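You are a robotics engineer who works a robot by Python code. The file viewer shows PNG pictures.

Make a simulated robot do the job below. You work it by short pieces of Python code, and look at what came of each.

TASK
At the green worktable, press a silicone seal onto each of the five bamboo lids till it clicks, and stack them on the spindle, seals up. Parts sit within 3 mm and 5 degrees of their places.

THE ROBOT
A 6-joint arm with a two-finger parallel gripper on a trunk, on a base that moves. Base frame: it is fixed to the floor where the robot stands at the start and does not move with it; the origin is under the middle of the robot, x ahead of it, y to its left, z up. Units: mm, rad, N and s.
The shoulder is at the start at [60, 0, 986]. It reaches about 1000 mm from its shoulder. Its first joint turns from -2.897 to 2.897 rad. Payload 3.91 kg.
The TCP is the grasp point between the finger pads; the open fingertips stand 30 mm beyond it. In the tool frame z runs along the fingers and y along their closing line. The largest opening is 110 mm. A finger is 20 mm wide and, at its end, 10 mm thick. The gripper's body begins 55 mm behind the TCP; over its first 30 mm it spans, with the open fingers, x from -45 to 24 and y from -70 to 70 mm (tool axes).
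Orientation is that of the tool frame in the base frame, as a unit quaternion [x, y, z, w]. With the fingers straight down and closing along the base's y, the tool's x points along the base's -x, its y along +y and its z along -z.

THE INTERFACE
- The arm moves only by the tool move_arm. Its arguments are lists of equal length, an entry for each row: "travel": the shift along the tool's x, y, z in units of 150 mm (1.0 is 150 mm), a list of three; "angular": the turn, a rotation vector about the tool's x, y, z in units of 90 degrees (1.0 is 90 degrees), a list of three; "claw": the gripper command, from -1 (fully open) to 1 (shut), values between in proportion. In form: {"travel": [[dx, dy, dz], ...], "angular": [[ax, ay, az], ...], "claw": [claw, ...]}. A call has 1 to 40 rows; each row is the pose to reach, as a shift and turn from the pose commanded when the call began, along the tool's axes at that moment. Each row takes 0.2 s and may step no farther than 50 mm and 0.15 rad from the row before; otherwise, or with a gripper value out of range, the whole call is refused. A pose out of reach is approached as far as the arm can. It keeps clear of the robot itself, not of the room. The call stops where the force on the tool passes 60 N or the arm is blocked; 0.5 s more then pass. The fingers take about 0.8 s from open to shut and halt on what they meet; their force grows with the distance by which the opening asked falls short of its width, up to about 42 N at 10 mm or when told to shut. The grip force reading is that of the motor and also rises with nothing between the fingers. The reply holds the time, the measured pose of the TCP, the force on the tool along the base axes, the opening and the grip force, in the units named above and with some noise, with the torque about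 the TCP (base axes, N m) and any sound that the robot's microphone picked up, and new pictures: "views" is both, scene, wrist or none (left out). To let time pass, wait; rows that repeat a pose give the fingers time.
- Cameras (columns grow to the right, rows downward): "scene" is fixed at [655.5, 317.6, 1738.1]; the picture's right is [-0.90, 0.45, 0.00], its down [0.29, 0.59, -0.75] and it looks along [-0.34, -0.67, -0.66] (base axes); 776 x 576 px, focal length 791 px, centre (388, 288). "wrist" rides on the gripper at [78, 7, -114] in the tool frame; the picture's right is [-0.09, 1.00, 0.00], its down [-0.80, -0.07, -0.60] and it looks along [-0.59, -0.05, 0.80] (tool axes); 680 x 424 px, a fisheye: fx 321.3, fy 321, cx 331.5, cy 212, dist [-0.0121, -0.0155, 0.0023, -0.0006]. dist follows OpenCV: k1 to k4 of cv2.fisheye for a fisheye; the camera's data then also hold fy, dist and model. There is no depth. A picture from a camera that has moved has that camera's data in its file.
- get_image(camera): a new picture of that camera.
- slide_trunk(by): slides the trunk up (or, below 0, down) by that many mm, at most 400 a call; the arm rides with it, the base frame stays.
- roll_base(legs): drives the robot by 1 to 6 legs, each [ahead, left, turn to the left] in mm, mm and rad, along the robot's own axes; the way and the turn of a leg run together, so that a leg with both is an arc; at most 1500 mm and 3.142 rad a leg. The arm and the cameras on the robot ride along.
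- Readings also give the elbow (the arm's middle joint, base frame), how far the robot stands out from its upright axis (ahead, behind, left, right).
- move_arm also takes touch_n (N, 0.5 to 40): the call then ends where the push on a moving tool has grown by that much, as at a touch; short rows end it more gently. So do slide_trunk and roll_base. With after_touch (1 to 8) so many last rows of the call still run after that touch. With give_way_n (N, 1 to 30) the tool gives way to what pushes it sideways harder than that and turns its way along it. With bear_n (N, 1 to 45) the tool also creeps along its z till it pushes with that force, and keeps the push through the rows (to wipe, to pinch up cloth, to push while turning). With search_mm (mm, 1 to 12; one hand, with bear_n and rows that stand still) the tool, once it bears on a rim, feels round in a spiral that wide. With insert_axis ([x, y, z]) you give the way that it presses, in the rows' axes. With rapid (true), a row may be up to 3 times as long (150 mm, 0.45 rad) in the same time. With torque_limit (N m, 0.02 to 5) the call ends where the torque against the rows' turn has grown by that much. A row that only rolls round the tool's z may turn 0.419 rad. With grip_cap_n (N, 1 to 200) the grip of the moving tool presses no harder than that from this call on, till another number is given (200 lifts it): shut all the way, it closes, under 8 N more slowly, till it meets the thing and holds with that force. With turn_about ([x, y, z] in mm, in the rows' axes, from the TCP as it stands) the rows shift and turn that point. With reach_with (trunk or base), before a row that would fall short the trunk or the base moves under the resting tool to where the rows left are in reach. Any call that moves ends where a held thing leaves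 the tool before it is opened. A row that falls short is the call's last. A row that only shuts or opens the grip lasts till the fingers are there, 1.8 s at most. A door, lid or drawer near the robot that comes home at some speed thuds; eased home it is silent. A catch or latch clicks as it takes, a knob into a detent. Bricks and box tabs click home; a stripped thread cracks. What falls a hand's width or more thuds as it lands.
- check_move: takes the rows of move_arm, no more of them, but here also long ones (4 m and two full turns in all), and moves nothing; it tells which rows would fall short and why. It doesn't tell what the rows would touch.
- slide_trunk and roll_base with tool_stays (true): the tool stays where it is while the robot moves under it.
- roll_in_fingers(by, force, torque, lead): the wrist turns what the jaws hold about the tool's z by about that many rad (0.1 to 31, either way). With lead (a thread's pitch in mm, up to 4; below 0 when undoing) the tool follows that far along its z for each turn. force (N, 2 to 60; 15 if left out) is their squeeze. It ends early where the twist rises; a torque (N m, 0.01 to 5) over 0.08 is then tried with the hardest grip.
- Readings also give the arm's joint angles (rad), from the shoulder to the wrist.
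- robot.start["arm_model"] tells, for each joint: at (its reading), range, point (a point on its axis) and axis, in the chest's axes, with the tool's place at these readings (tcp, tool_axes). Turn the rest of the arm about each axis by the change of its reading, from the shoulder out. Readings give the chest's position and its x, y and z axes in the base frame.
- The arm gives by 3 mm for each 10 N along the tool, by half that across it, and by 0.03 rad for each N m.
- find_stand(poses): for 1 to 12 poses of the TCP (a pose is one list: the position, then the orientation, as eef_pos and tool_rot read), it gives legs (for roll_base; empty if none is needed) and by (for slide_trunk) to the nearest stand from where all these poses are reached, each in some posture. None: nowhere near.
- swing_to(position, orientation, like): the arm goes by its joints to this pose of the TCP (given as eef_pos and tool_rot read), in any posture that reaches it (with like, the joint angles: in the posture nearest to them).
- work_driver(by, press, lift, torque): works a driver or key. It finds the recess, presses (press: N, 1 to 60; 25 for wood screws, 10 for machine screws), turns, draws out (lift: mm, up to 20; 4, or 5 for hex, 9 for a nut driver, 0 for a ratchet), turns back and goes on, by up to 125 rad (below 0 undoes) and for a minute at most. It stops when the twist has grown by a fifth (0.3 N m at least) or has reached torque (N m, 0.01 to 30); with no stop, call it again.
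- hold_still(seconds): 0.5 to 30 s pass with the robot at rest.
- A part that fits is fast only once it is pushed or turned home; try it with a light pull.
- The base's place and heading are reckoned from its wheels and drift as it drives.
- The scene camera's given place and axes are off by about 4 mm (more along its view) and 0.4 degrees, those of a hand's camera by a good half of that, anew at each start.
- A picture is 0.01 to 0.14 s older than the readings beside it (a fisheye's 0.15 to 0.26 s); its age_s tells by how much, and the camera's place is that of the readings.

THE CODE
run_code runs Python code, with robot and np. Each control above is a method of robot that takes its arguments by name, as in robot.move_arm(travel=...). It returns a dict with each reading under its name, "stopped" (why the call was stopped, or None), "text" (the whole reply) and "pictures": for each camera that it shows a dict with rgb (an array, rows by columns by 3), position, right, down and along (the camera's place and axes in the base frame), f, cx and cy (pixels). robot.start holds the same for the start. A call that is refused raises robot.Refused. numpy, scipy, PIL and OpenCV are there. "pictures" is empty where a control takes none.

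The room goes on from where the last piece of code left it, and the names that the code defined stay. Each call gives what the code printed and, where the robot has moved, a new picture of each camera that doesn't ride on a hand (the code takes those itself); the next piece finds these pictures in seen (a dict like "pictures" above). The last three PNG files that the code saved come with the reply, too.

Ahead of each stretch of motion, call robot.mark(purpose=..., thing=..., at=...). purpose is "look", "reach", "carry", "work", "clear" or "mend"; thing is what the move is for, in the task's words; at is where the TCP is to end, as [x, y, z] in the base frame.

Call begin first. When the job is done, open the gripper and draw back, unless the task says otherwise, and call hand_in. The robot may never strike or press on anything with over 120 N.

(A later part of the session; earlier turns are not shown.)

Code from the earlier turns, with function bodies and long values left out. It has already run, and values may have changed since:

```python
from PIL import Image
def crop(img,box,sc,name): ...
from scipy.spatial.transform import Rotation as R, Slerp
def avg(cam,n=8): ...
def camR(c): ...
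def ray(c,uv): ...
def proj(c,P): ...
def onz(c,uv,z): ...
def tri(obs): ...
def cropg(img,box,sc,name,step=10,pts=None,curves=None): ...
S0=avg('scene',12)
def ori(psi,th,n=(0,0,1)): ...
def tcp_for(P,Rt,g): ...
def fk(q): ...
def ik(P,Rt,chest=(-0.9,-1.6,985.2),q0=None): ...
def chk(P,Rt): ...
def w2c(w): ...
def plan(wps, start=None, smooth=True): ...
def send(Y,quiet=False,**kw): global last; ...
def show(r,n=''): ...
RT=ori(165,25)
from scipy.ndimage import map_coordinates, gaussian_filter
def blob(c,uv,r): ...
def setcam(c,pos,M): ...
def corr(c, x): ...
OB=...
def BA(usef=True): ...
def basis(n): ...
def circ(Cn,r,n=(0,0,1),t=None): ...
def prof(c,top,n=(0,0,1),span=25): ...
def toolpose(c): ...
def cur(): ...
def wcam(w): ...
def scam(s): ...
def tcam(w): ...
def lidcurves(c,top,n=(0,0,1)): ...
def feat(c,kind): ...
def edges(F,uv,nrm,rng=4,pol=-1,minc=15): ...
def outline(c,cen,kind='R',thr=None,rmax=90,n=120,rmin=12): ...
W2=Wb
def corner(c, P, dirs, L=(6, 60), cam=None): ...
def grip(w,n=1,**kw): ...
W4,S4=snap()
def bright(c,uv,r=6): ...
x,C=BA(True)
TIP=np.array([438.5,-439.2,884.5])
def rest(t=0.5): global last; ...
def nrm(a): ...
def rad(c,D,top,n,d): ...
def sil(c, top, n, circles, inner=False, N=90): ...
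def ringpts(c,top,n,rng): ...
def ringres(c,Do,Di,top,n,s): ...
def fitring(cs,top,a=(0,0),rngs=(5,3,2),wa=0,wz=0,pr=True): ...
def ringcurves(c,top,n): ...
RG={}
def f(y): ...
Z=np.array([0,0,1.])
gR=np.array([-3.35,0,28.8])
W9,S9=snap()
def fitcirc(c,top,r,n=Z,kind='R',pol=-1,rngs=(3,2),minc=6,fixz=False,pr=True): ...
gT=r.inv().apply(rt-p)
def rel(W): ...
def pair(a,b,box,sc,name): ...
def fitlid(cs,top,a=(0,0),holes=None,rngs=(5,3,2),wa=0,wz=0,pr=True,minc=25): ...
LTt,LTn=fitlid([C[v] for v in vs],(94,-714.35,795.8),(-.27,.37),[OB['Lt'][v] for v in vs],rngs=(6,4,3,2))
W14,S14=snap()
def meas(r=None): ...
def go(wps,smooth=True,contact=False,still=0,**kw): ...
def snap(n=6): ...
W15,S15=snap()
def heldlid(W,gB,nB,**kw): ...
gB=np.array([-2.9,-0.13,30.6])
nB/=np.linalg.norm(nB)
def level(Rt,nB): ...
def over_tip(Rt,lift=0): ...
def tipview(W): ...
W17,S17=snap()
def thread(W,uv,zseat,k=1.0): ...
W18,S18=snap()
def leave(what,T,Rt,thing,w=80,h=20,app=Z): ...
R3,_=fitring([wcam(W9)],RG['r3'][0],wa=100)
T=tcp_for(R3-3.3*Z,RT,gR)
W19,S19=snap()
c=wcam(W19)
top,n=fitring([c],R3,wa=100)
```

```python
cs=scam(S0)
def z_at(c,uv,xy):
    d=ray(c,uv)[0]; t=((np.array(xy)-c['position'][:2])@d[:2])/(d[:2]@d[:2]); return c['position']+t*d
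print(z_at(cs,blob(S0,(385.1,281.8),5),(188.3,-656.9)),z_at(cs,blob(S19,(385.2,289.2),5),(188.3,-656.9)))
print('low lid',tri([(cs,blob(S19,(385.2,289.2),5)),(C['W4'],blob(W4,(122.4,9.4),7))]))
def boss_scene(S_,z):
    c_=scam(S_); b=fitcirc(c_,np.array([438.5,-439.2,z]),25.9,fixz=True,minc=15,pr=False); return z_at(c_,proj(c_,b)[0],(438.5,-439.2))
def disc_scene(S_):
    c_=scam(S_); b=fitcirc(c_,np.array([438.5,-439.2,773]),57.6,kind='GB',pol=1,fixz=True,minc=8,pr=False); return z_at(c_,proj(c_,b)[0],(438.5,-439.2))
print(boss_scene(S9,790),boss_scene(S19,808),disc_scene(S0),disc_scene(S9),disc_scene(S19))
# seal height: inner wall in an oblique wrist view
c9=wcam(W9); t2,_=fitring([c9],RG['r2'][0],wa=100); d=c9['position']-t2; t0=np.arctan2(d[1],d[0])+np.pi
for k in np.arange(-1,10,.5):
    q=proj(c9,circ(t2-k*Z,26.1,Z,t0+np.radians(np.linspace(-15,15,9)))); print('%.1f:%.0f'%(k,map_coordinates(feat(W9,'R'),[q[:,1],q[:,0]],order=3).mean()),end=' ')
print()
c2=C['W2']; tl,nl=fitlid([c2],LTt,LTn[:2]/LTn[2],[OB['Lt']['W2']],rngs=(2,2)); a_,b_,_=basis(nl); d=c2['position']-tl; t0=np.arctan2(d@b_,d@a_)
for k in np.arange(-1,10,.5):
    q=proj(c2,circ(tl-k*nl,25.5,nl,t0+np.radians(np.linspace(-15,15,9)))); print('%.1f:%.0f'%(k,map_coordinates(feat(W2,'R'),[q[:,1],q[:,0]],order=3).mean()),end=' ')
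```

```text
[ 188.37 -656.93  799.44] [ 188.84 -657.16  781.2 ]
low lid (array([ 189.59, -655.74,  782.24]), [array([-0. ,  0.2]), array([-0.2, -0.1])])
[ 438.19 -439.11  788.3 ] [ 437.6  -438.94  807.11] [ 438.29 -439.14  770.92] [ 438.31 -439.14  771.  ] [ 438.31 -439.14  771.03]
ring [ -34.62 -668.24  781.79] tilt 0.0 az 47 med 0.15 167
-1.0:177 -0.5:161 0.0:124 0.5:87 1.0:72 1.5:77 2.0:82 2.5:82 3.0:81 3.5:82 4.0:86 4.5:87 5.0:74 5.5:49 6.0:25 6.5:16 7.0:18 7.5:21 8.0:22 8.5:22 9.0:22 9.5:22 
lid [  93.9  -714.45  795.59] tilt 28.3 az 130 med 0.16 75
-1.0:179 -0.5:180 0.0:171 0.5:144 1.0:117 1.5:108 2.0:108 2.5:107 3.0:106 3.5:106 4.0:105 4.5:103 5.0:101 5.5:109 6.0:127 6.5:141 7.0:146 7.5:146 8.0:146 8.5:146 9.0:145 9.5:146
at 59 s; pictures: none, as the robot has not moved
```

```python
def take_ring(top,Rt,g,n=Z):
    global gT,nT
    T=tcp_for(top-3.3*n,Rt,g)
    go([(T,Rt,72,10)])
    grip(0,grip_cap_n=200)
    W,S=snap(); c=wcam(W)
    t2,n2=fitring([c],top,n[:2]/n[2],wa=100); fitring([c],top,n[:2]/n[2])
    p,r=W['est']; gT=r.inv().apply(t2-p); nT=r.inv().apply(n2); print('mid in tool',gT-3.3*nT,nT)
    cropg(W['rgb'],(210,70,460,250),4,'a.png',curves=ringcurves(c,t2,n2)); return W,S
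W20,S20=take_ring(top+[0,0,.3],RT,gR)
```

```text
5 rows: time: 59.9 | eef_pos: [40.5, -622.5, 803.7] | tool_rot: [0.124, 0.968, 0.03, -0.215] | contact_force: [-0.3, -0.8, -0.1] | wrist_torque: [0.01, 0.06, 0.01] | width: 71.8 | gripper_force: 0.1 | joints allow a turn about the tool's z of: [3.84, -2.094]
   off [ 2.06  0.07 -0.4 ] deg [0.35 0.11 0.3 ]
1 rows: time: 61.2 | eef_pos: [39.2, -623.5, 804.5] | tool_rot: [0.126, 0.969, 0.028, -0.213] | contact_force: [-0.1, 0.9, 0.5] | mean force: [-0.06, 0.11, 0.09] | wrist_torque: [-0.02, 0.0, 0.0] | width: 62.3 | gripper_force: 41.9 | joints allow a turn about the tool's z of: [3.84, -2.094]
ring [  29.96 -620.27  780.41] tilt 0.0 az -130 med 0.15 149
ring [  29.87 -620.43  780.47] tilt 1.9 az -124 med 0.16 147
mid in tool [-1.28 -0.03 28.64] [ 0.42  0.   -0.91]
at 61 s; pictures: scene, a.png
```

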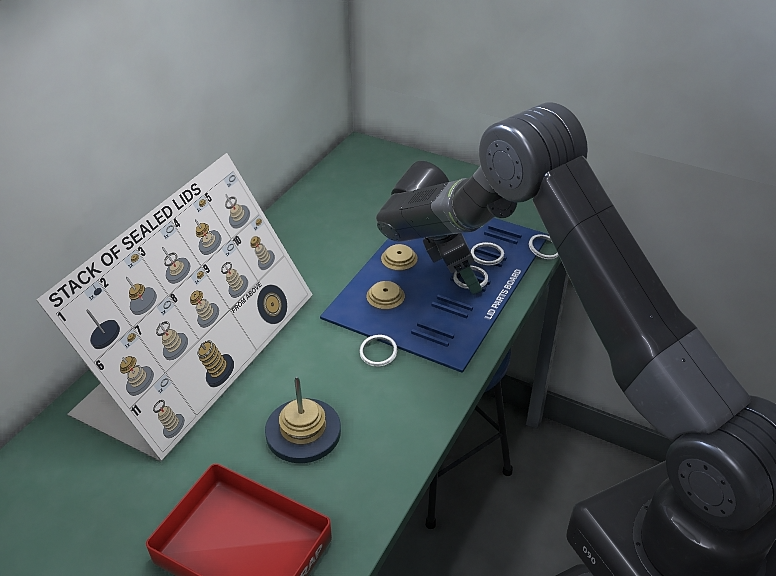

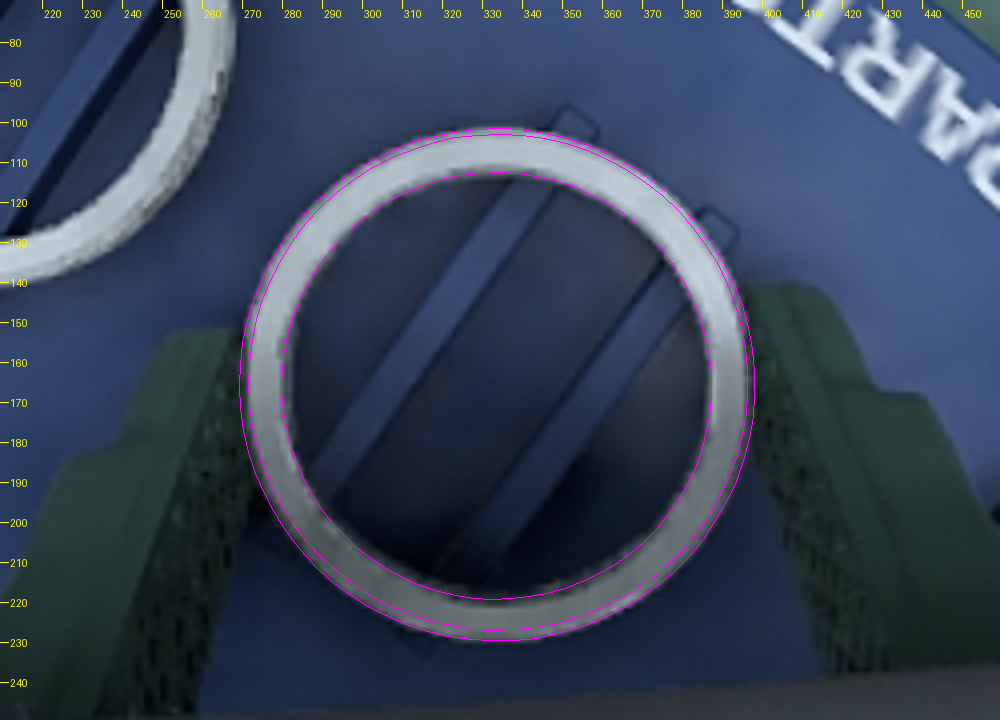

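```python
def over_lid(zt,Rt,what,lift=None):
    global gT,BB
    p,r=cur(); LT=np.array([TIP[0],TIP[1],zt])
    robot.mark(purpose='carry',thing=what,at=tcp_for(LT+7*Z,Rt,gT).tolist())
    Th=tcp_for(TIP+32*Z,Rt,gT); T=tcp_for(LT+16*Z,Rt,gT); rm=Slerp([0,1],R.concatenate([r,Rt]))(.7)
    go([(p+(30*Z if lift is None else lift),r,None,20),(p+(Th-p)*[.6,.6,1],rm,None,45),(Th,Rt,None,36),(T,Rt,None,20)],still=2)
    W,S=snap(); c=wcam(W); p,r=W['est']
    BB=fitcirc(c,LT,25.4,rngs=(5,3,2)); n=r.apply(nT); rt,rn=fitring([c],p+r.apply(gT),n[:2]/n[2],wa=100,rngs=(2,2)); print('expected ring',p+r.apply(gT))
    gT=r.inv().apply(rt-p)
    i1=cropg(W['rgb'],(250,80,420,250),4,None); i2=cropg(W['rgb'],(250,80,420,250),4,None,curves=ringcurves(c,rt,rn)[:2]+[proj(c,circ(BB,25.4)),proj(c,circ(BB,4.7))])
    o=Image.new('RGB',(i1.width*2,i1.height)); o.paste(i1,(0,0)); o.paste(i2,(i1.width,0)); o.save('a.png')
    cropg(S['rgb'],(250,350,350,470),6,'b.png'); return W,S
W21,S21=over_lid(807.5,level(RT,nT),'second silicone seal onto the second lid')
```

```text
22 rows: time: 66.3 | eef_pos: [449.3, -442.3, 844.4] | tool_rot: [0.126, 0.969, 0.028, -0.213] | contact_force: [-0.3, 0.2, -0.1] | mean force: [0.03, 0.16, -0.01] | wrist_torque: [0.0, 0.0, -0.02] | width: 62.3 | gripper_force: 42.2 | joints allow a turn about the tool's z of: [3.316, -2.618]
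   off [-0.01 -1.1  -2.52] deg [0.02 0.05 0.19]
circle [ 439.42 -440.79  805.24] n 54 med 0.27
ring [ 438.49 -440.09  821.54] tilt 0.1 az -25 med 0.14 135
expected ring [ 438.46 -440.1   821.49]
at 66 s; pictures: scene, a.png, b.png
```

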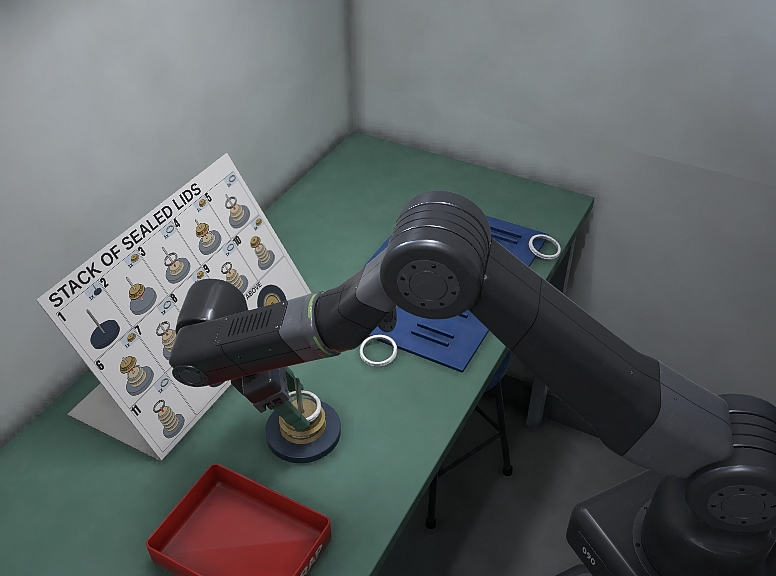

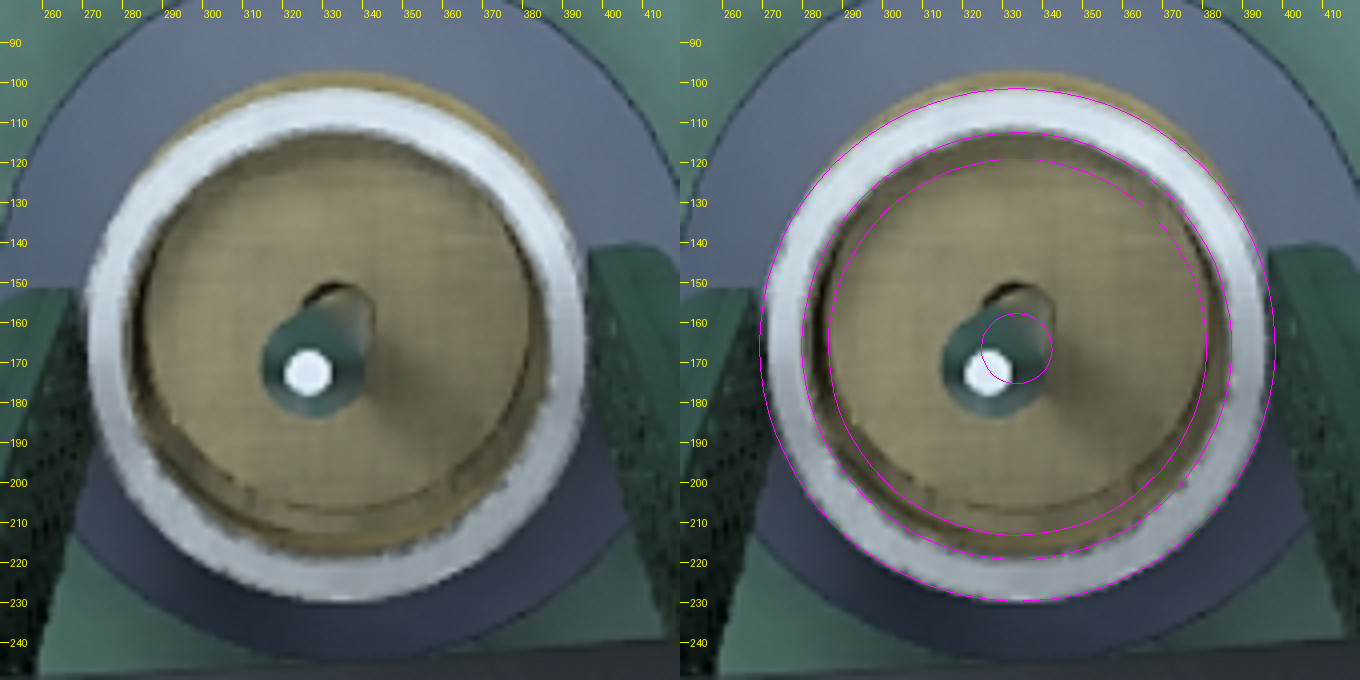

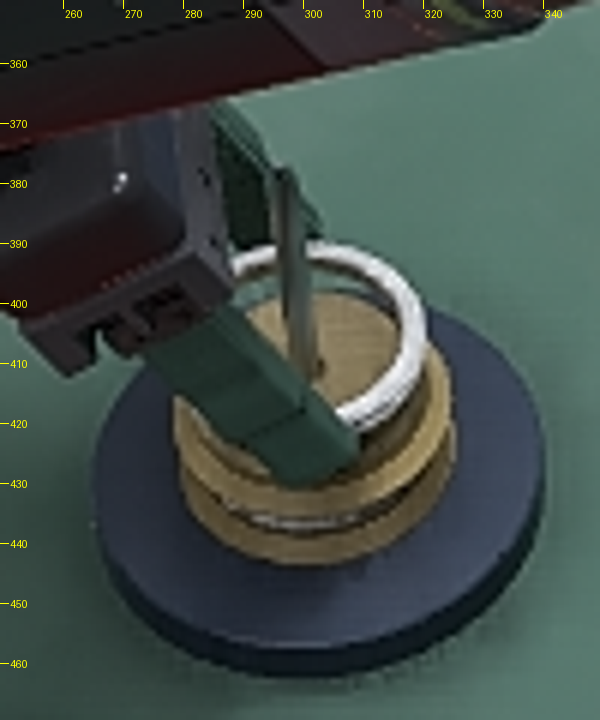

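```python
rest()
print(meas()[0],cur()[0])
W22,S22=snap(); c=wcam(W22); p,r=W22['est']
def findboss(W,zt):
    c=wcam(W); uv=proj(c,TIP)[0]; g=gaussian_filter(W['rgb'][...,2].astype(float),2); u,v=uv.astype(int)
    sub=g[v-16:v+17,u-16:u+17]; j,i=np.unravel_index(sub.argmax(),sub.shape); rr=321*1.6/np.linalg.norm(TIP-c['position'])
    t=onz(c,bright(W,(u-16+i,v-16+j),rr+3.5),TIP[2])[0]; print('tip',t)
    return fitcirc(c,[t[0],t[1],zt],25.4,rngs=(2.5,1.75))
findboss(W21,807.5); BB=findboss(W22,807.5); print(p+r.apply(gT))
i1=cropg(W22['rgb'],(250,80,420,250),4,None); i2=cropg(W22['rgb'],(250,80,420,250),4,None,curves=[proj(c,circ(BB,25.4)),proj(c,circ(BB,4.7))])
o=Image.new('RGB',(i1.width*2,i1.height)); o.paste(i1,(0,0)); o.paste(i2,(i1.width,0)); o.save('a.png')
```

```text
rows: time: 66.8 | eef_pos: [449.4, -442.3, 844.4] | tool_rot: [0.126, 0.969, 0.028, -0.213] | contact_force: [0.7, -0.3, -0.1] | mean force: [0.3, -0.08, -0.15] | wrist_torque: [0.01, 0.03, -0.04] | width: 62.3 | gripper_force: 41.9
[ 449.09 -443.07  844.19] [ 449.   -442.89  844.7 ]
tip [ 436.35 -439.48  884.5 ]
circle [ 435.72 -439.53  805.91] n 79 med 0.14
tip [ 437.7  -438.58  884.5 ]
circle [ 437.21 -438.82  805.81] n 88 med 0.15
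[ 438.49 -440.1   821.54]
at 67 s; pictures: scene, a.png
```

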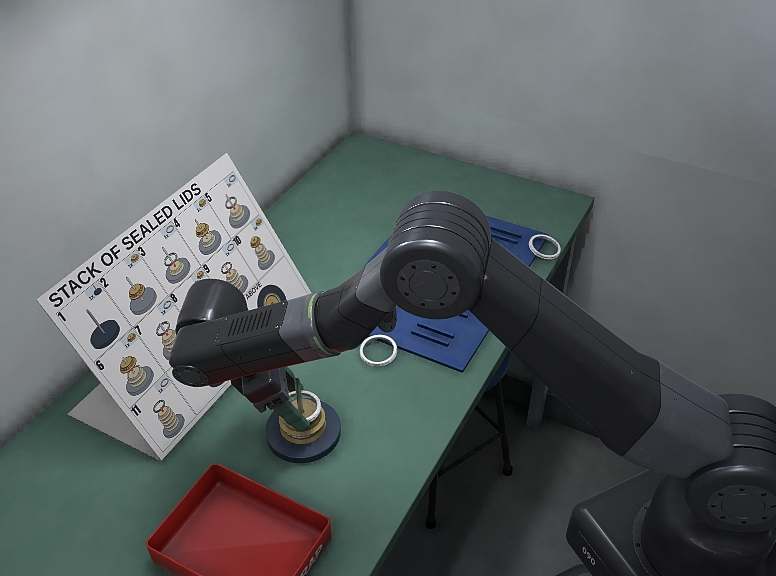

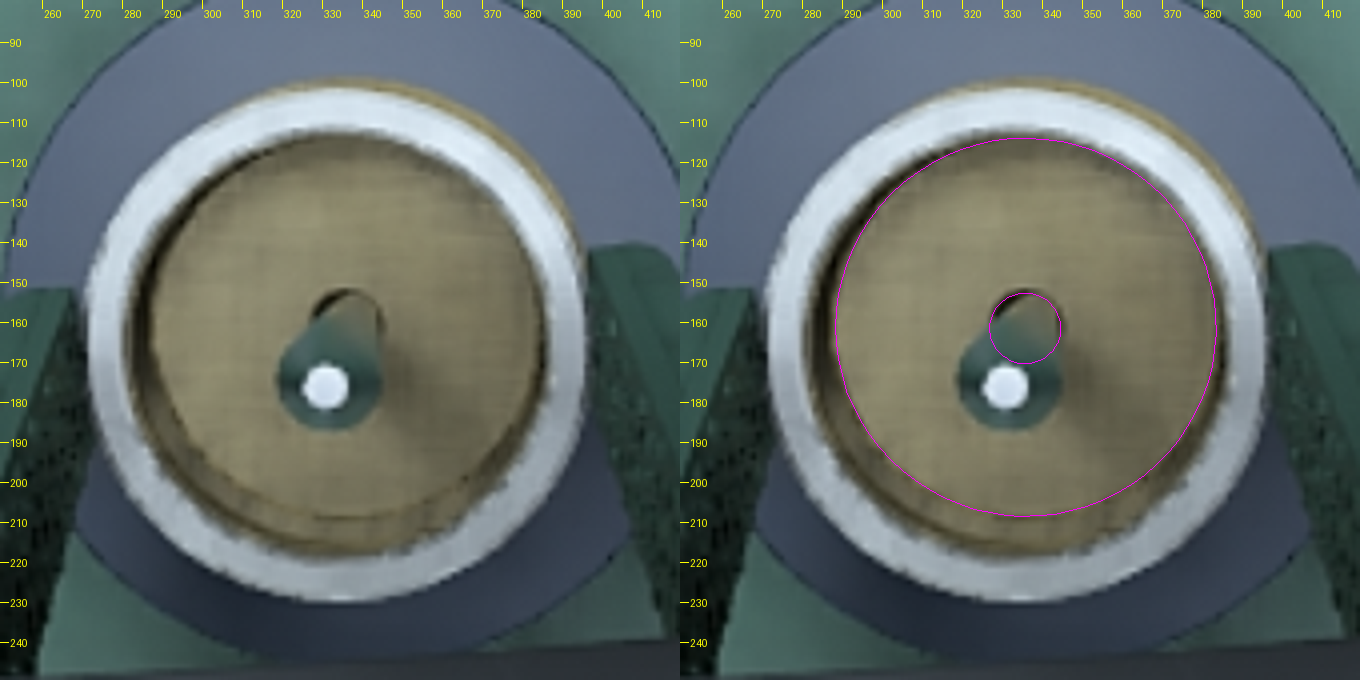

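```python
def press(W,BB,what,f=9):
    p,r=W['est']; d=BB-(p+r.apply(gT)); p,r=cur(); T=p+d
    robot.mark(purpose='work',thing=what,at=(T+3*Z).tolist())
    rr=go([(T+11*Z,r,None,3.2),(T-4*Z,r,None,2.5)],touch_n=f,smooth=False,contact=True)
    W,S=snap(); rel(W); return W,S
W23,S23=press(W22,BB,'press second silicone seal onto its lid')
pair(W22,W23,(250,80,420,250),4,'a.png'); cropg(S23['rgb'],(250,350,350,470),6,'b.png')
```

```text
8 rows: time: 69.0 | eef_pos: [449.4, -442.5, 833.5] | tool_rot: [0.127, 0.967, 0.026, -0.218] | contact_force: [0.5, 2.5, 0.8] | wrist_torque: [-0.02, 0.02, -0.01] | width: 62.3 | gripper_force: 42.9 | joints allow a turn about the tool's z of: [3.316, -2.618] | heard: snap | stopped in row 8: the force on the tool changed by as much as was asked; the commanded pose now lies on the row's line, as far along as the tool got
   off [ 1.21 -0.77  8.54] deg [-0.22  0.55  0.09]
boss [ 438.19 -439.91  807.85] ring [ 438.09 -439.66  810.72] ring-boss [-0.1   0.25  2.87]
at 69 s; pictures: scene, a.png, b.png
```

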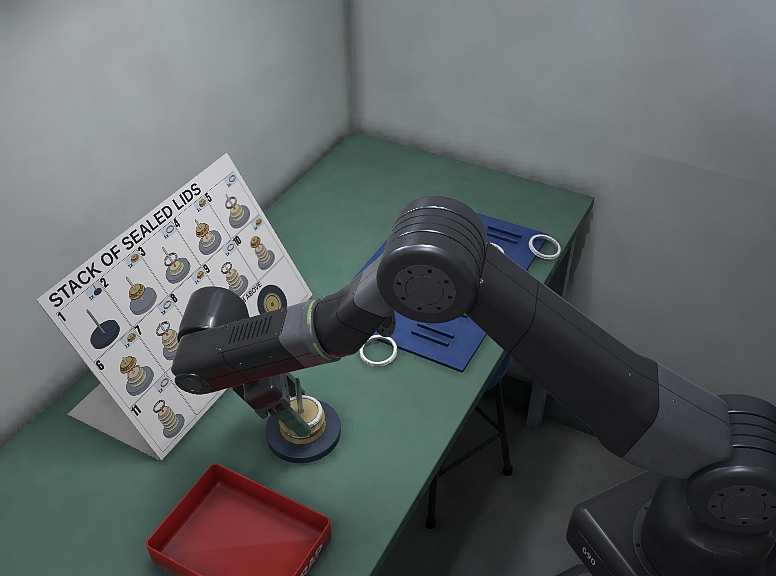

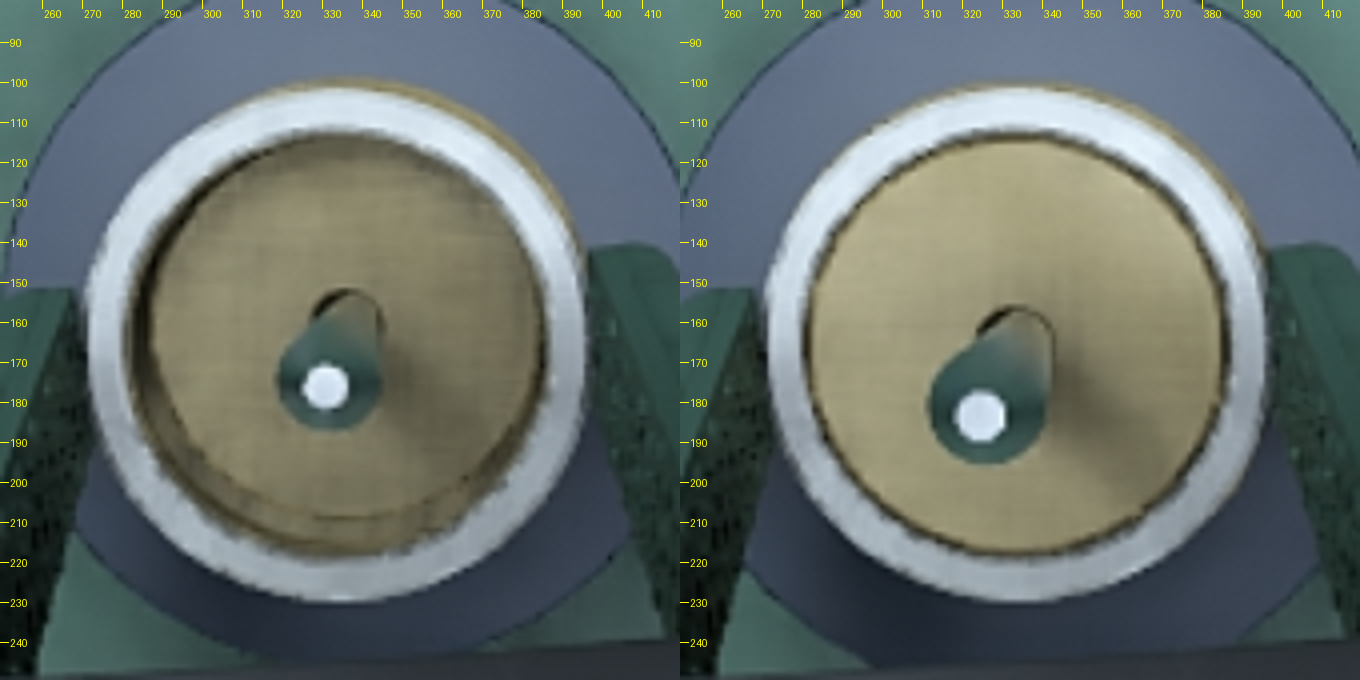

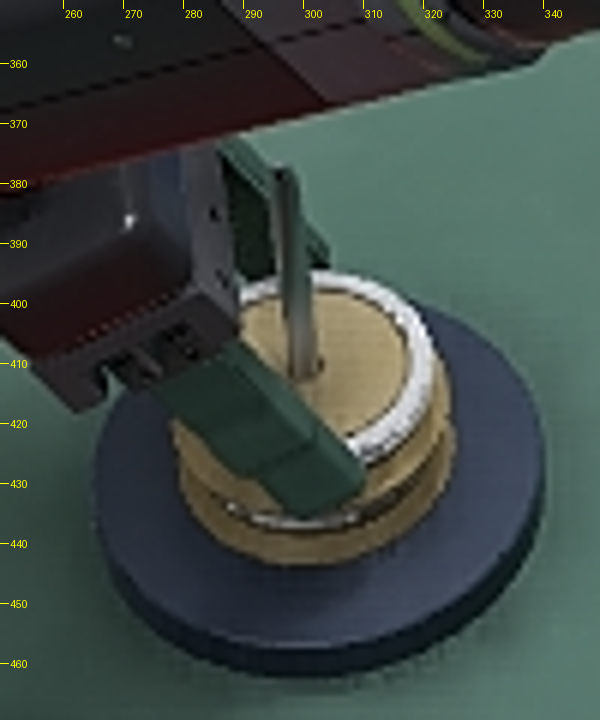

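```python
def pull(Wa,Sa):
    p0,r=cur()
    go([(p0+5*Z,r,None,3)],smooth=False,still=1,contact=True)
    W,S=snap(); rel(Wa); rel(W); pair(Sa,S,(265,365,340,465),6,'c.png'); return W,S
W24,S24=pull(W23,S23)
def toolcurves(c,est,w):
    p,r=est; o=[]
    for s in (1,):
        for y in (w/2,w/2+10): o.append(proj(c,p+r.apply([[10,s*y,-55],[10,s*y,30],[-10,s*y,30],[-10,s*y,-55]])))
    return o
ct=tcam(W4); d=ray(ct,(529,229))[0]; Pc=ct['position']+d*((-55-ct['position'][2])/d[2]); print('corner if z=-55',Pc)
d2=ray(ct,(141,253.5))[0]; print(ct['position']+d2*((-55-ct['position'][2])/d2[2]))
p,r=W4['est']; cs=scam(S4)
pts=proj(cs,p+r.apply([ct['position']+d*((z-ct['position'][2])/d[2]) for z in (-60,-55,-50,-45)])); print(pts)
cropg(np.clip((S4['rgb']/255.)**.6*255,0,255).astype(np.uint8),(225,305,305,385),13,'a.png',pts=pts,curves=toolcurves(cs,W4['est'],68.3))
p,r=W15['est']
pts=proj(cs,p+r.apply([ct['position']+d*((z-ct['position'][2])/d[2]) for z in (-60,-55,-50,-45)])); print(pts)
cropg(np.clip((S15['rgb']/255.)**.6*255,0,255).astype(np.uint8),(380,205,450,280),13,'b.png',pts=pts,curves=toolcurves(cs,W15['est'],66.7))
```

```text
3 rows: time: 69.6 | eef_pos: [447.5, -442.6, 838.7] | tool_rot: [0.127, 0.969, 0.03, -0.21] | contact_force: [2.5, 3.0, -0.4] | wrist_torque: [0.05, -0.08, -0.06] | width: 62.3 | gripper_force: 42.7 | joints allow a turn about the tool's z of: [3.316, -2.618]
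   off [-0.39 -0.23  0.15] deg [ 0.14 -0.35  0.02]
boss [ 438.19 -439.91  807.85] ring [ 438.09 -439.66  810.72] ring-boss [-0.1   0.25  2.87]
boss [ 438.68 -439.69  812.6 ] ring [ 438.52 -439.46  815.61] ring-boss [-0.16  0.23  3.01]
corner if z=-55 [ 22.62  53.26 -55.  ]
[ 22.75 -52.79 -55.  ]
[[268.85 327.3 ]
 [268.15 333.11]
 [267.44 338.92]
 [266.74 344.72]]
[[420.55 238.45]
 [417.06 241.22]
 [413.59 243.99]
 [410.11 246.75]]
at 70 s; pictures: scene, c.png, a.png, b.png
```

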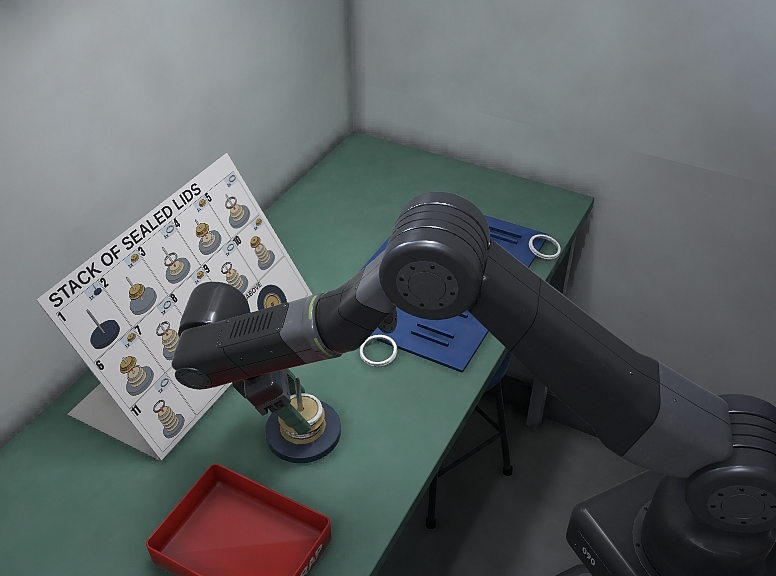

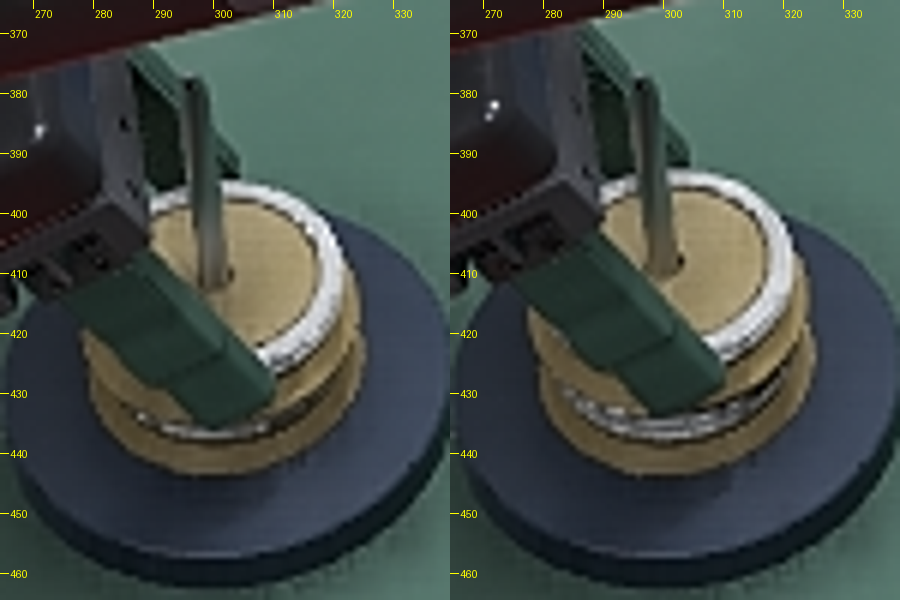

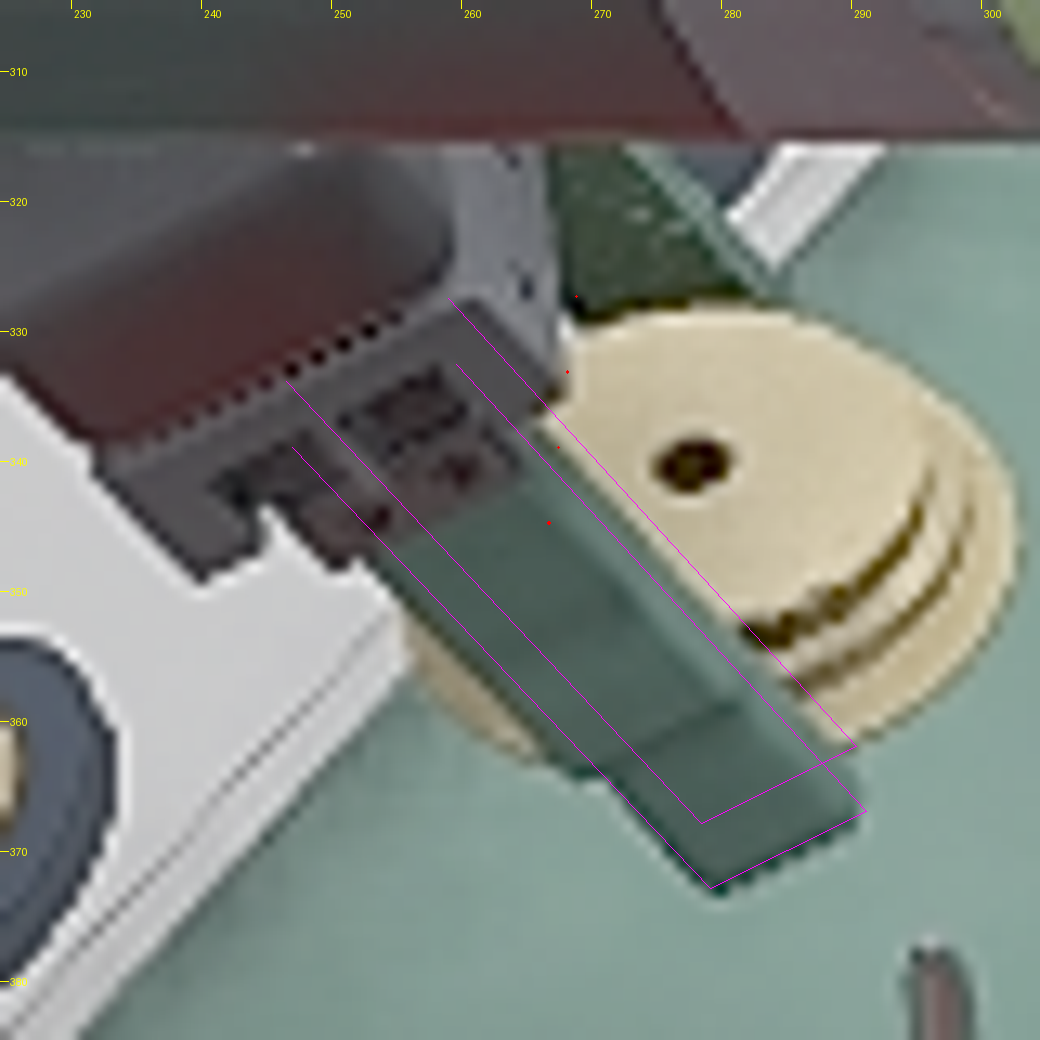

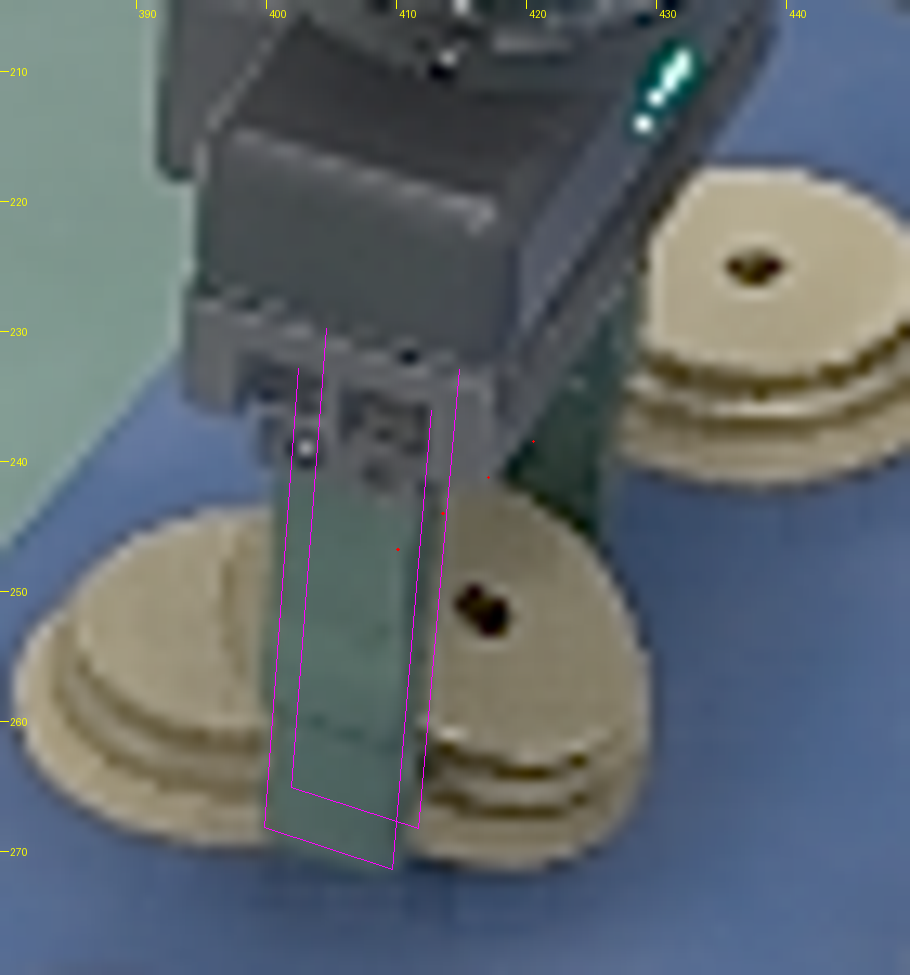

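```python
def setback():
    p,r=cur(); go([(p-5*Z,r,None,3)],smooth=False,contact=True)
setback()
RV=ori(165,0); L3=np.array([189.0,-656.6,782.6])
gF=np.array([0,0,30.])   # fingertips
T=tcp_for(L3-17*Z,RV,gF)
leave('second sealed lid',T,RV,'third bamboo lid',w=88,h=24)
W25,S25=snap(); c=wcam(W25)
t,n=fitlid([c],L3,(0,0),[blob(W25,proj(c,L3)[0],13)],wa=100,minc=8)
cropg(W25['rgb'],(150,20,480,250),3,'a.png',curves=lidcurves(c,t,n))
pair(S19,S25,(265,370,340,465),8,'b.png')
```

```text
2 rows: time: 70.3 | eef_pos: [448.1, -442.9, 835.0] | tool_rot: [0.127, 0.969, 0.03, -0.211] | contact_force: [1.5, 4.2, 1.5] | wrist_torque: [0.14, -0.03, -0.05] | width: 62.3 | gripper_force: 41.9 | joints allow a turn about the tool's z of: [3.316, -2.618]
   off [-1.1  -0.16  1.22] deg [ 0.2  -0.25 -0.  ]
1 rows: time: 71.8 | eef_pos: [448.8, -443.4, 834.1] | tool_rot: [0.126, 0.969, 0.03, -0.213] | contact_force: [0.7, -0.2, -0.1] | mean force: [0.52, 1.27, -0.1] | wrist_torque: [-0.03, 0.01, -0.01] | width: 84.0 | gripper_force: 0.0 | joints allow a turn about the tool's z of: [3.316, -2.618]
17 rows: time: 75.3 | eef_pos: [186.6, -653.5, 820.7] | tool_rot: [0.133, 0.991, -0.001, -0.002] | contact_force: [0.1, 0.0, 0.0] | mean force: [-0.18, -0.28, -0.1] | wrist_torque: [-0.02, 0.05, -0.01] | width: 86.9 | gripper_force: 0.1 | joints allow a turn about the tool's z of: [4.014, -1.92]
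   off [-1.67  2.33  1.01] deg [-0.02  0.22 -0.2 ]
lid [ 190.86 -656.46  782.9 ] tilt 0.0 az -120 med 0.26 89
at 75 s; pictures: scene, a.png, b.png
```

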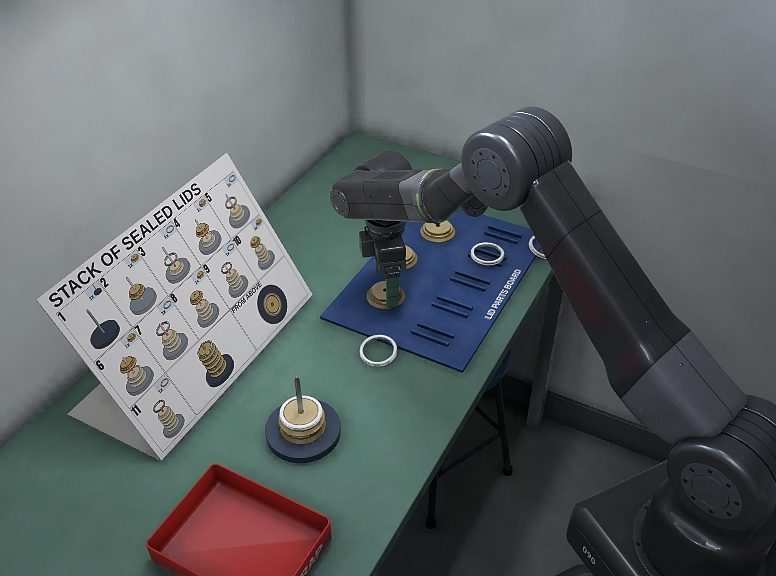

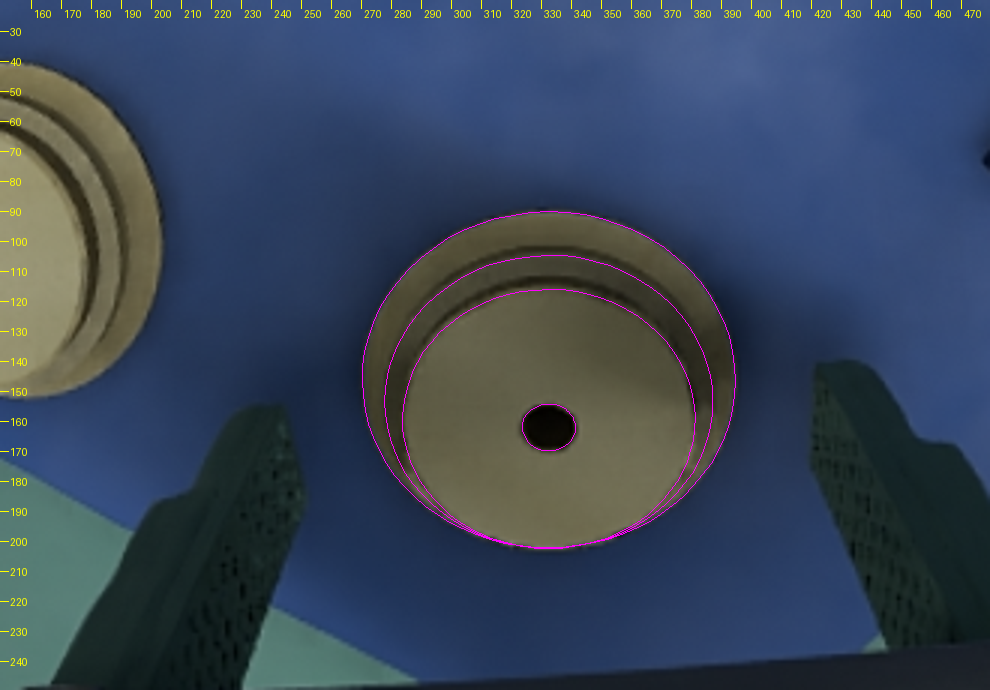

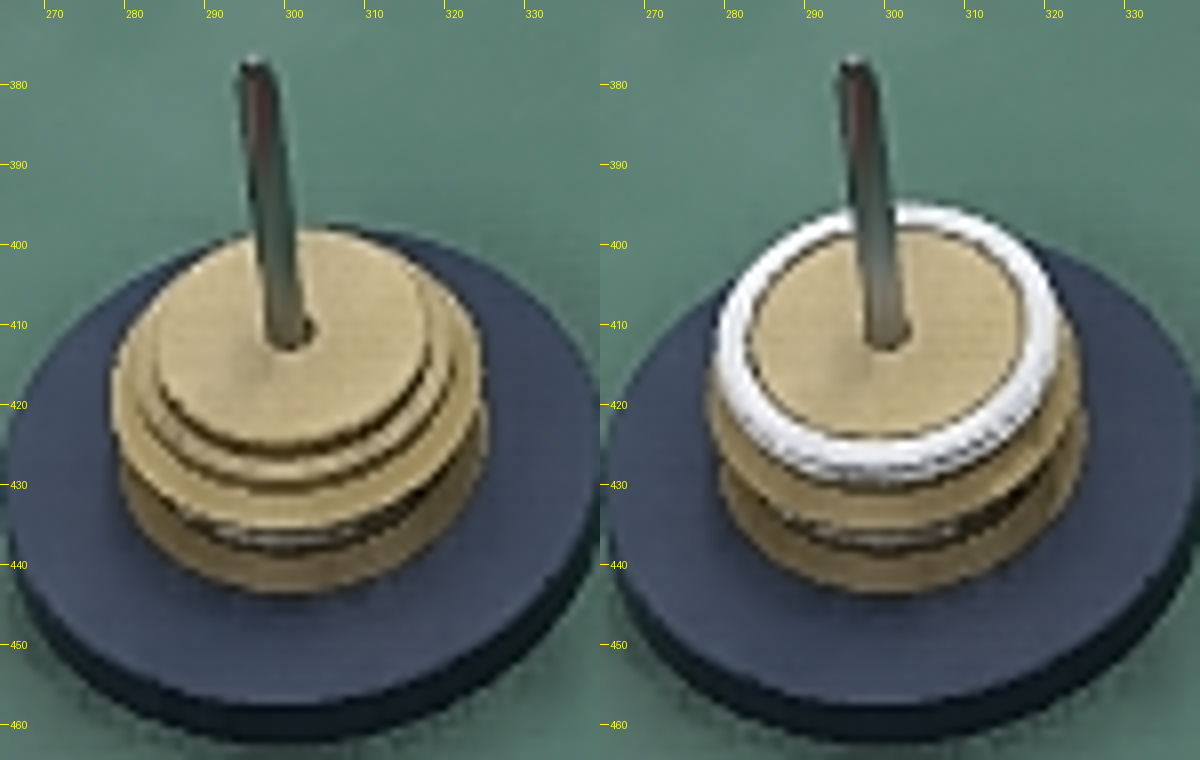

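```python
L3=np.array([190.4,-656.5,782.8])
T=tcp_for(L3-18*Z,RV,gF)
go([(T+7*Z,RV,80,5),(T-2.5*Z,RV,80,2)],touch_n=2.5,smooth=False,contact=True)
p,r=meas(); print('tips',p+r.apply(gF))
W26,S26=snap(); c=wcam(W26)
t,n=fitlid([c],L3,(0,0),[blob(W26,proj(c,L3)[0],15)],wa=100,minc=8); p,r=W26['est']; print(r.inv().apply(t-18*n-p))
cropg(W26['rgb'],(200,50,470,250),4,'a.png',curves=lidcurves(c,t,n))
```

```text
9 rows: time: 77.4 | eef_pos: [188.4, -658.3, 797.4] | tool_rot: [0.132, 0.991, 0.0, 0.001] | contact_force: [-0.2, 1.1, 0.6] | wrist_torque: [-0.02, -0.03, 0.01] | width: 79.0 | gripper_force: 0.0 | joints allow a turn about the tool's z of: [4.014, -1.92] | stopped in row 8: the force on the tool changed by as much as was asked; the commanded pose now lies on the row's line, as far along as the tool got
   off [-1.43 -1.37  5.23] deg [-0.01 -0.11 -0.17]
tips [ 189.03 -657.87  767.53]
lid [ 189.5  -656.18  781.91] tilt 0.0 az 114 med 0.27 88
[-0.01  1.75 33.62]
at 77 s; pictures: scene, a.png
```

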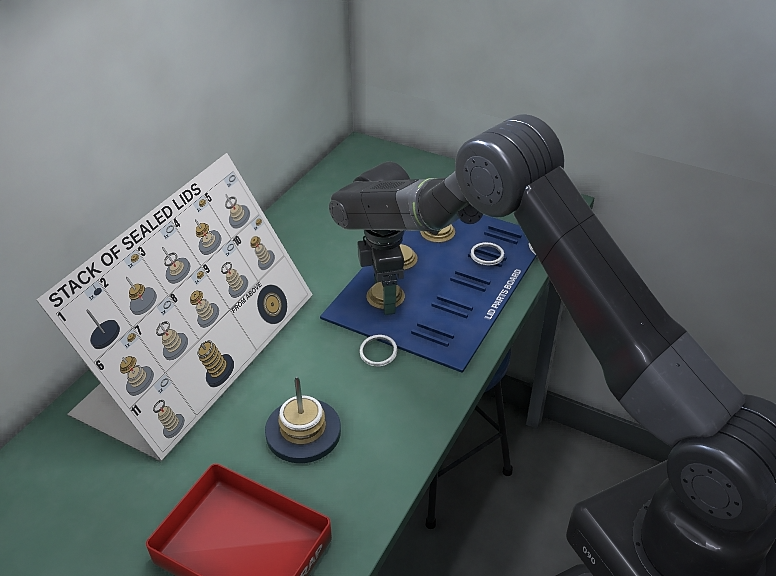

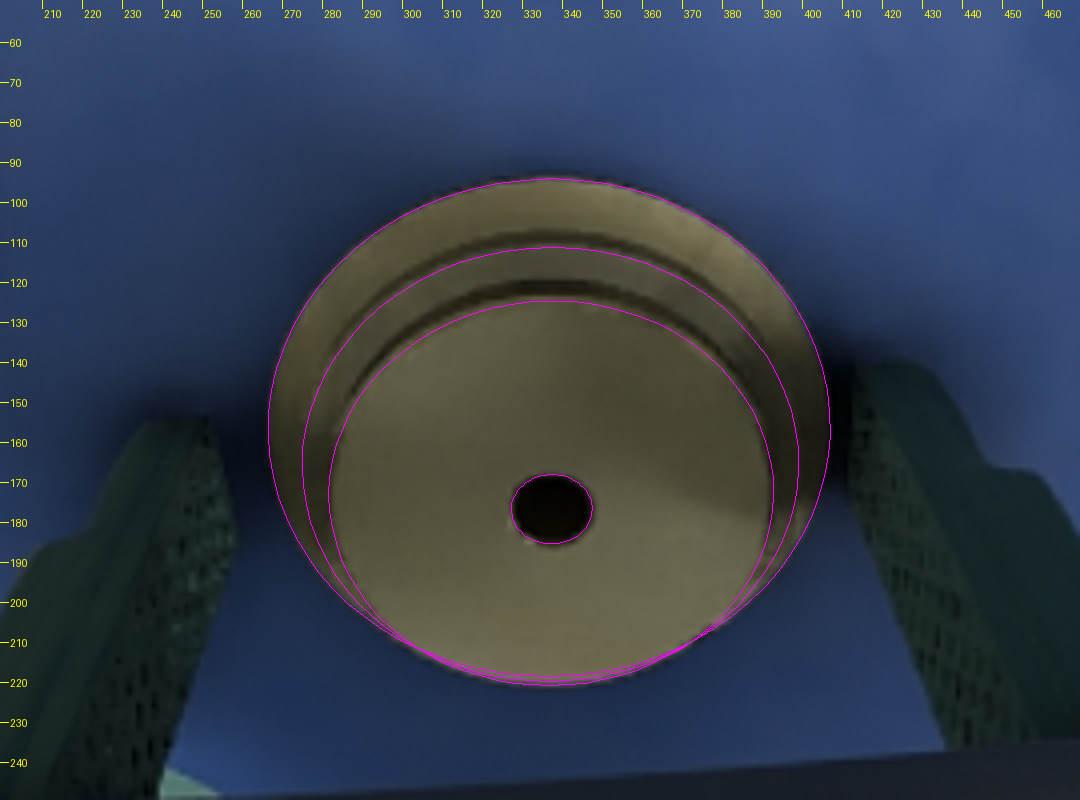

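```python
p,r=cur()
go([(p-0.8*Z+r.apply([0,1,0]),r,0,3)],smooth=False,contact=True,still=1,grip_cap_n=30)
W27,S27=snap(); c=wcam(W27)
gB,nB=heldlid(W27,np.array([0,0,32.]),-Z)
p,r=W27['est']
cropg(W27['rgb'],(200,50,470,250),4,'a.png',curves=lidcurves(c,p+r.apply(gB+17*nB),r.apply(nB)))
```

```text
2 rows: time: 78.4 | eef_pos: [190.5, -656.8, 799.2] | tool_rot: [0.132, 0.991, 0.0, 0.0] | contact_force: [0.6, -0.8, 2.8] | wrist_torque: [0.05, 0.0, 0.03] | width: 67.9 | gripper_force: 27.9 | joints allow a turn about the tool's z of: [4.014, -1.92]
   off [1.34 0.36 1.95] deg [ 0.01  0.02 -0.17]
lid [ 189.34 -657.15  780.88] tilt 1.4 az 155 med 0.34 78
held [-0.61 -0.29 32.85] [ 0.03  0.   -1.  ] hole [333.1 177.2]
at 78 s; pictures: scene, a.png
```

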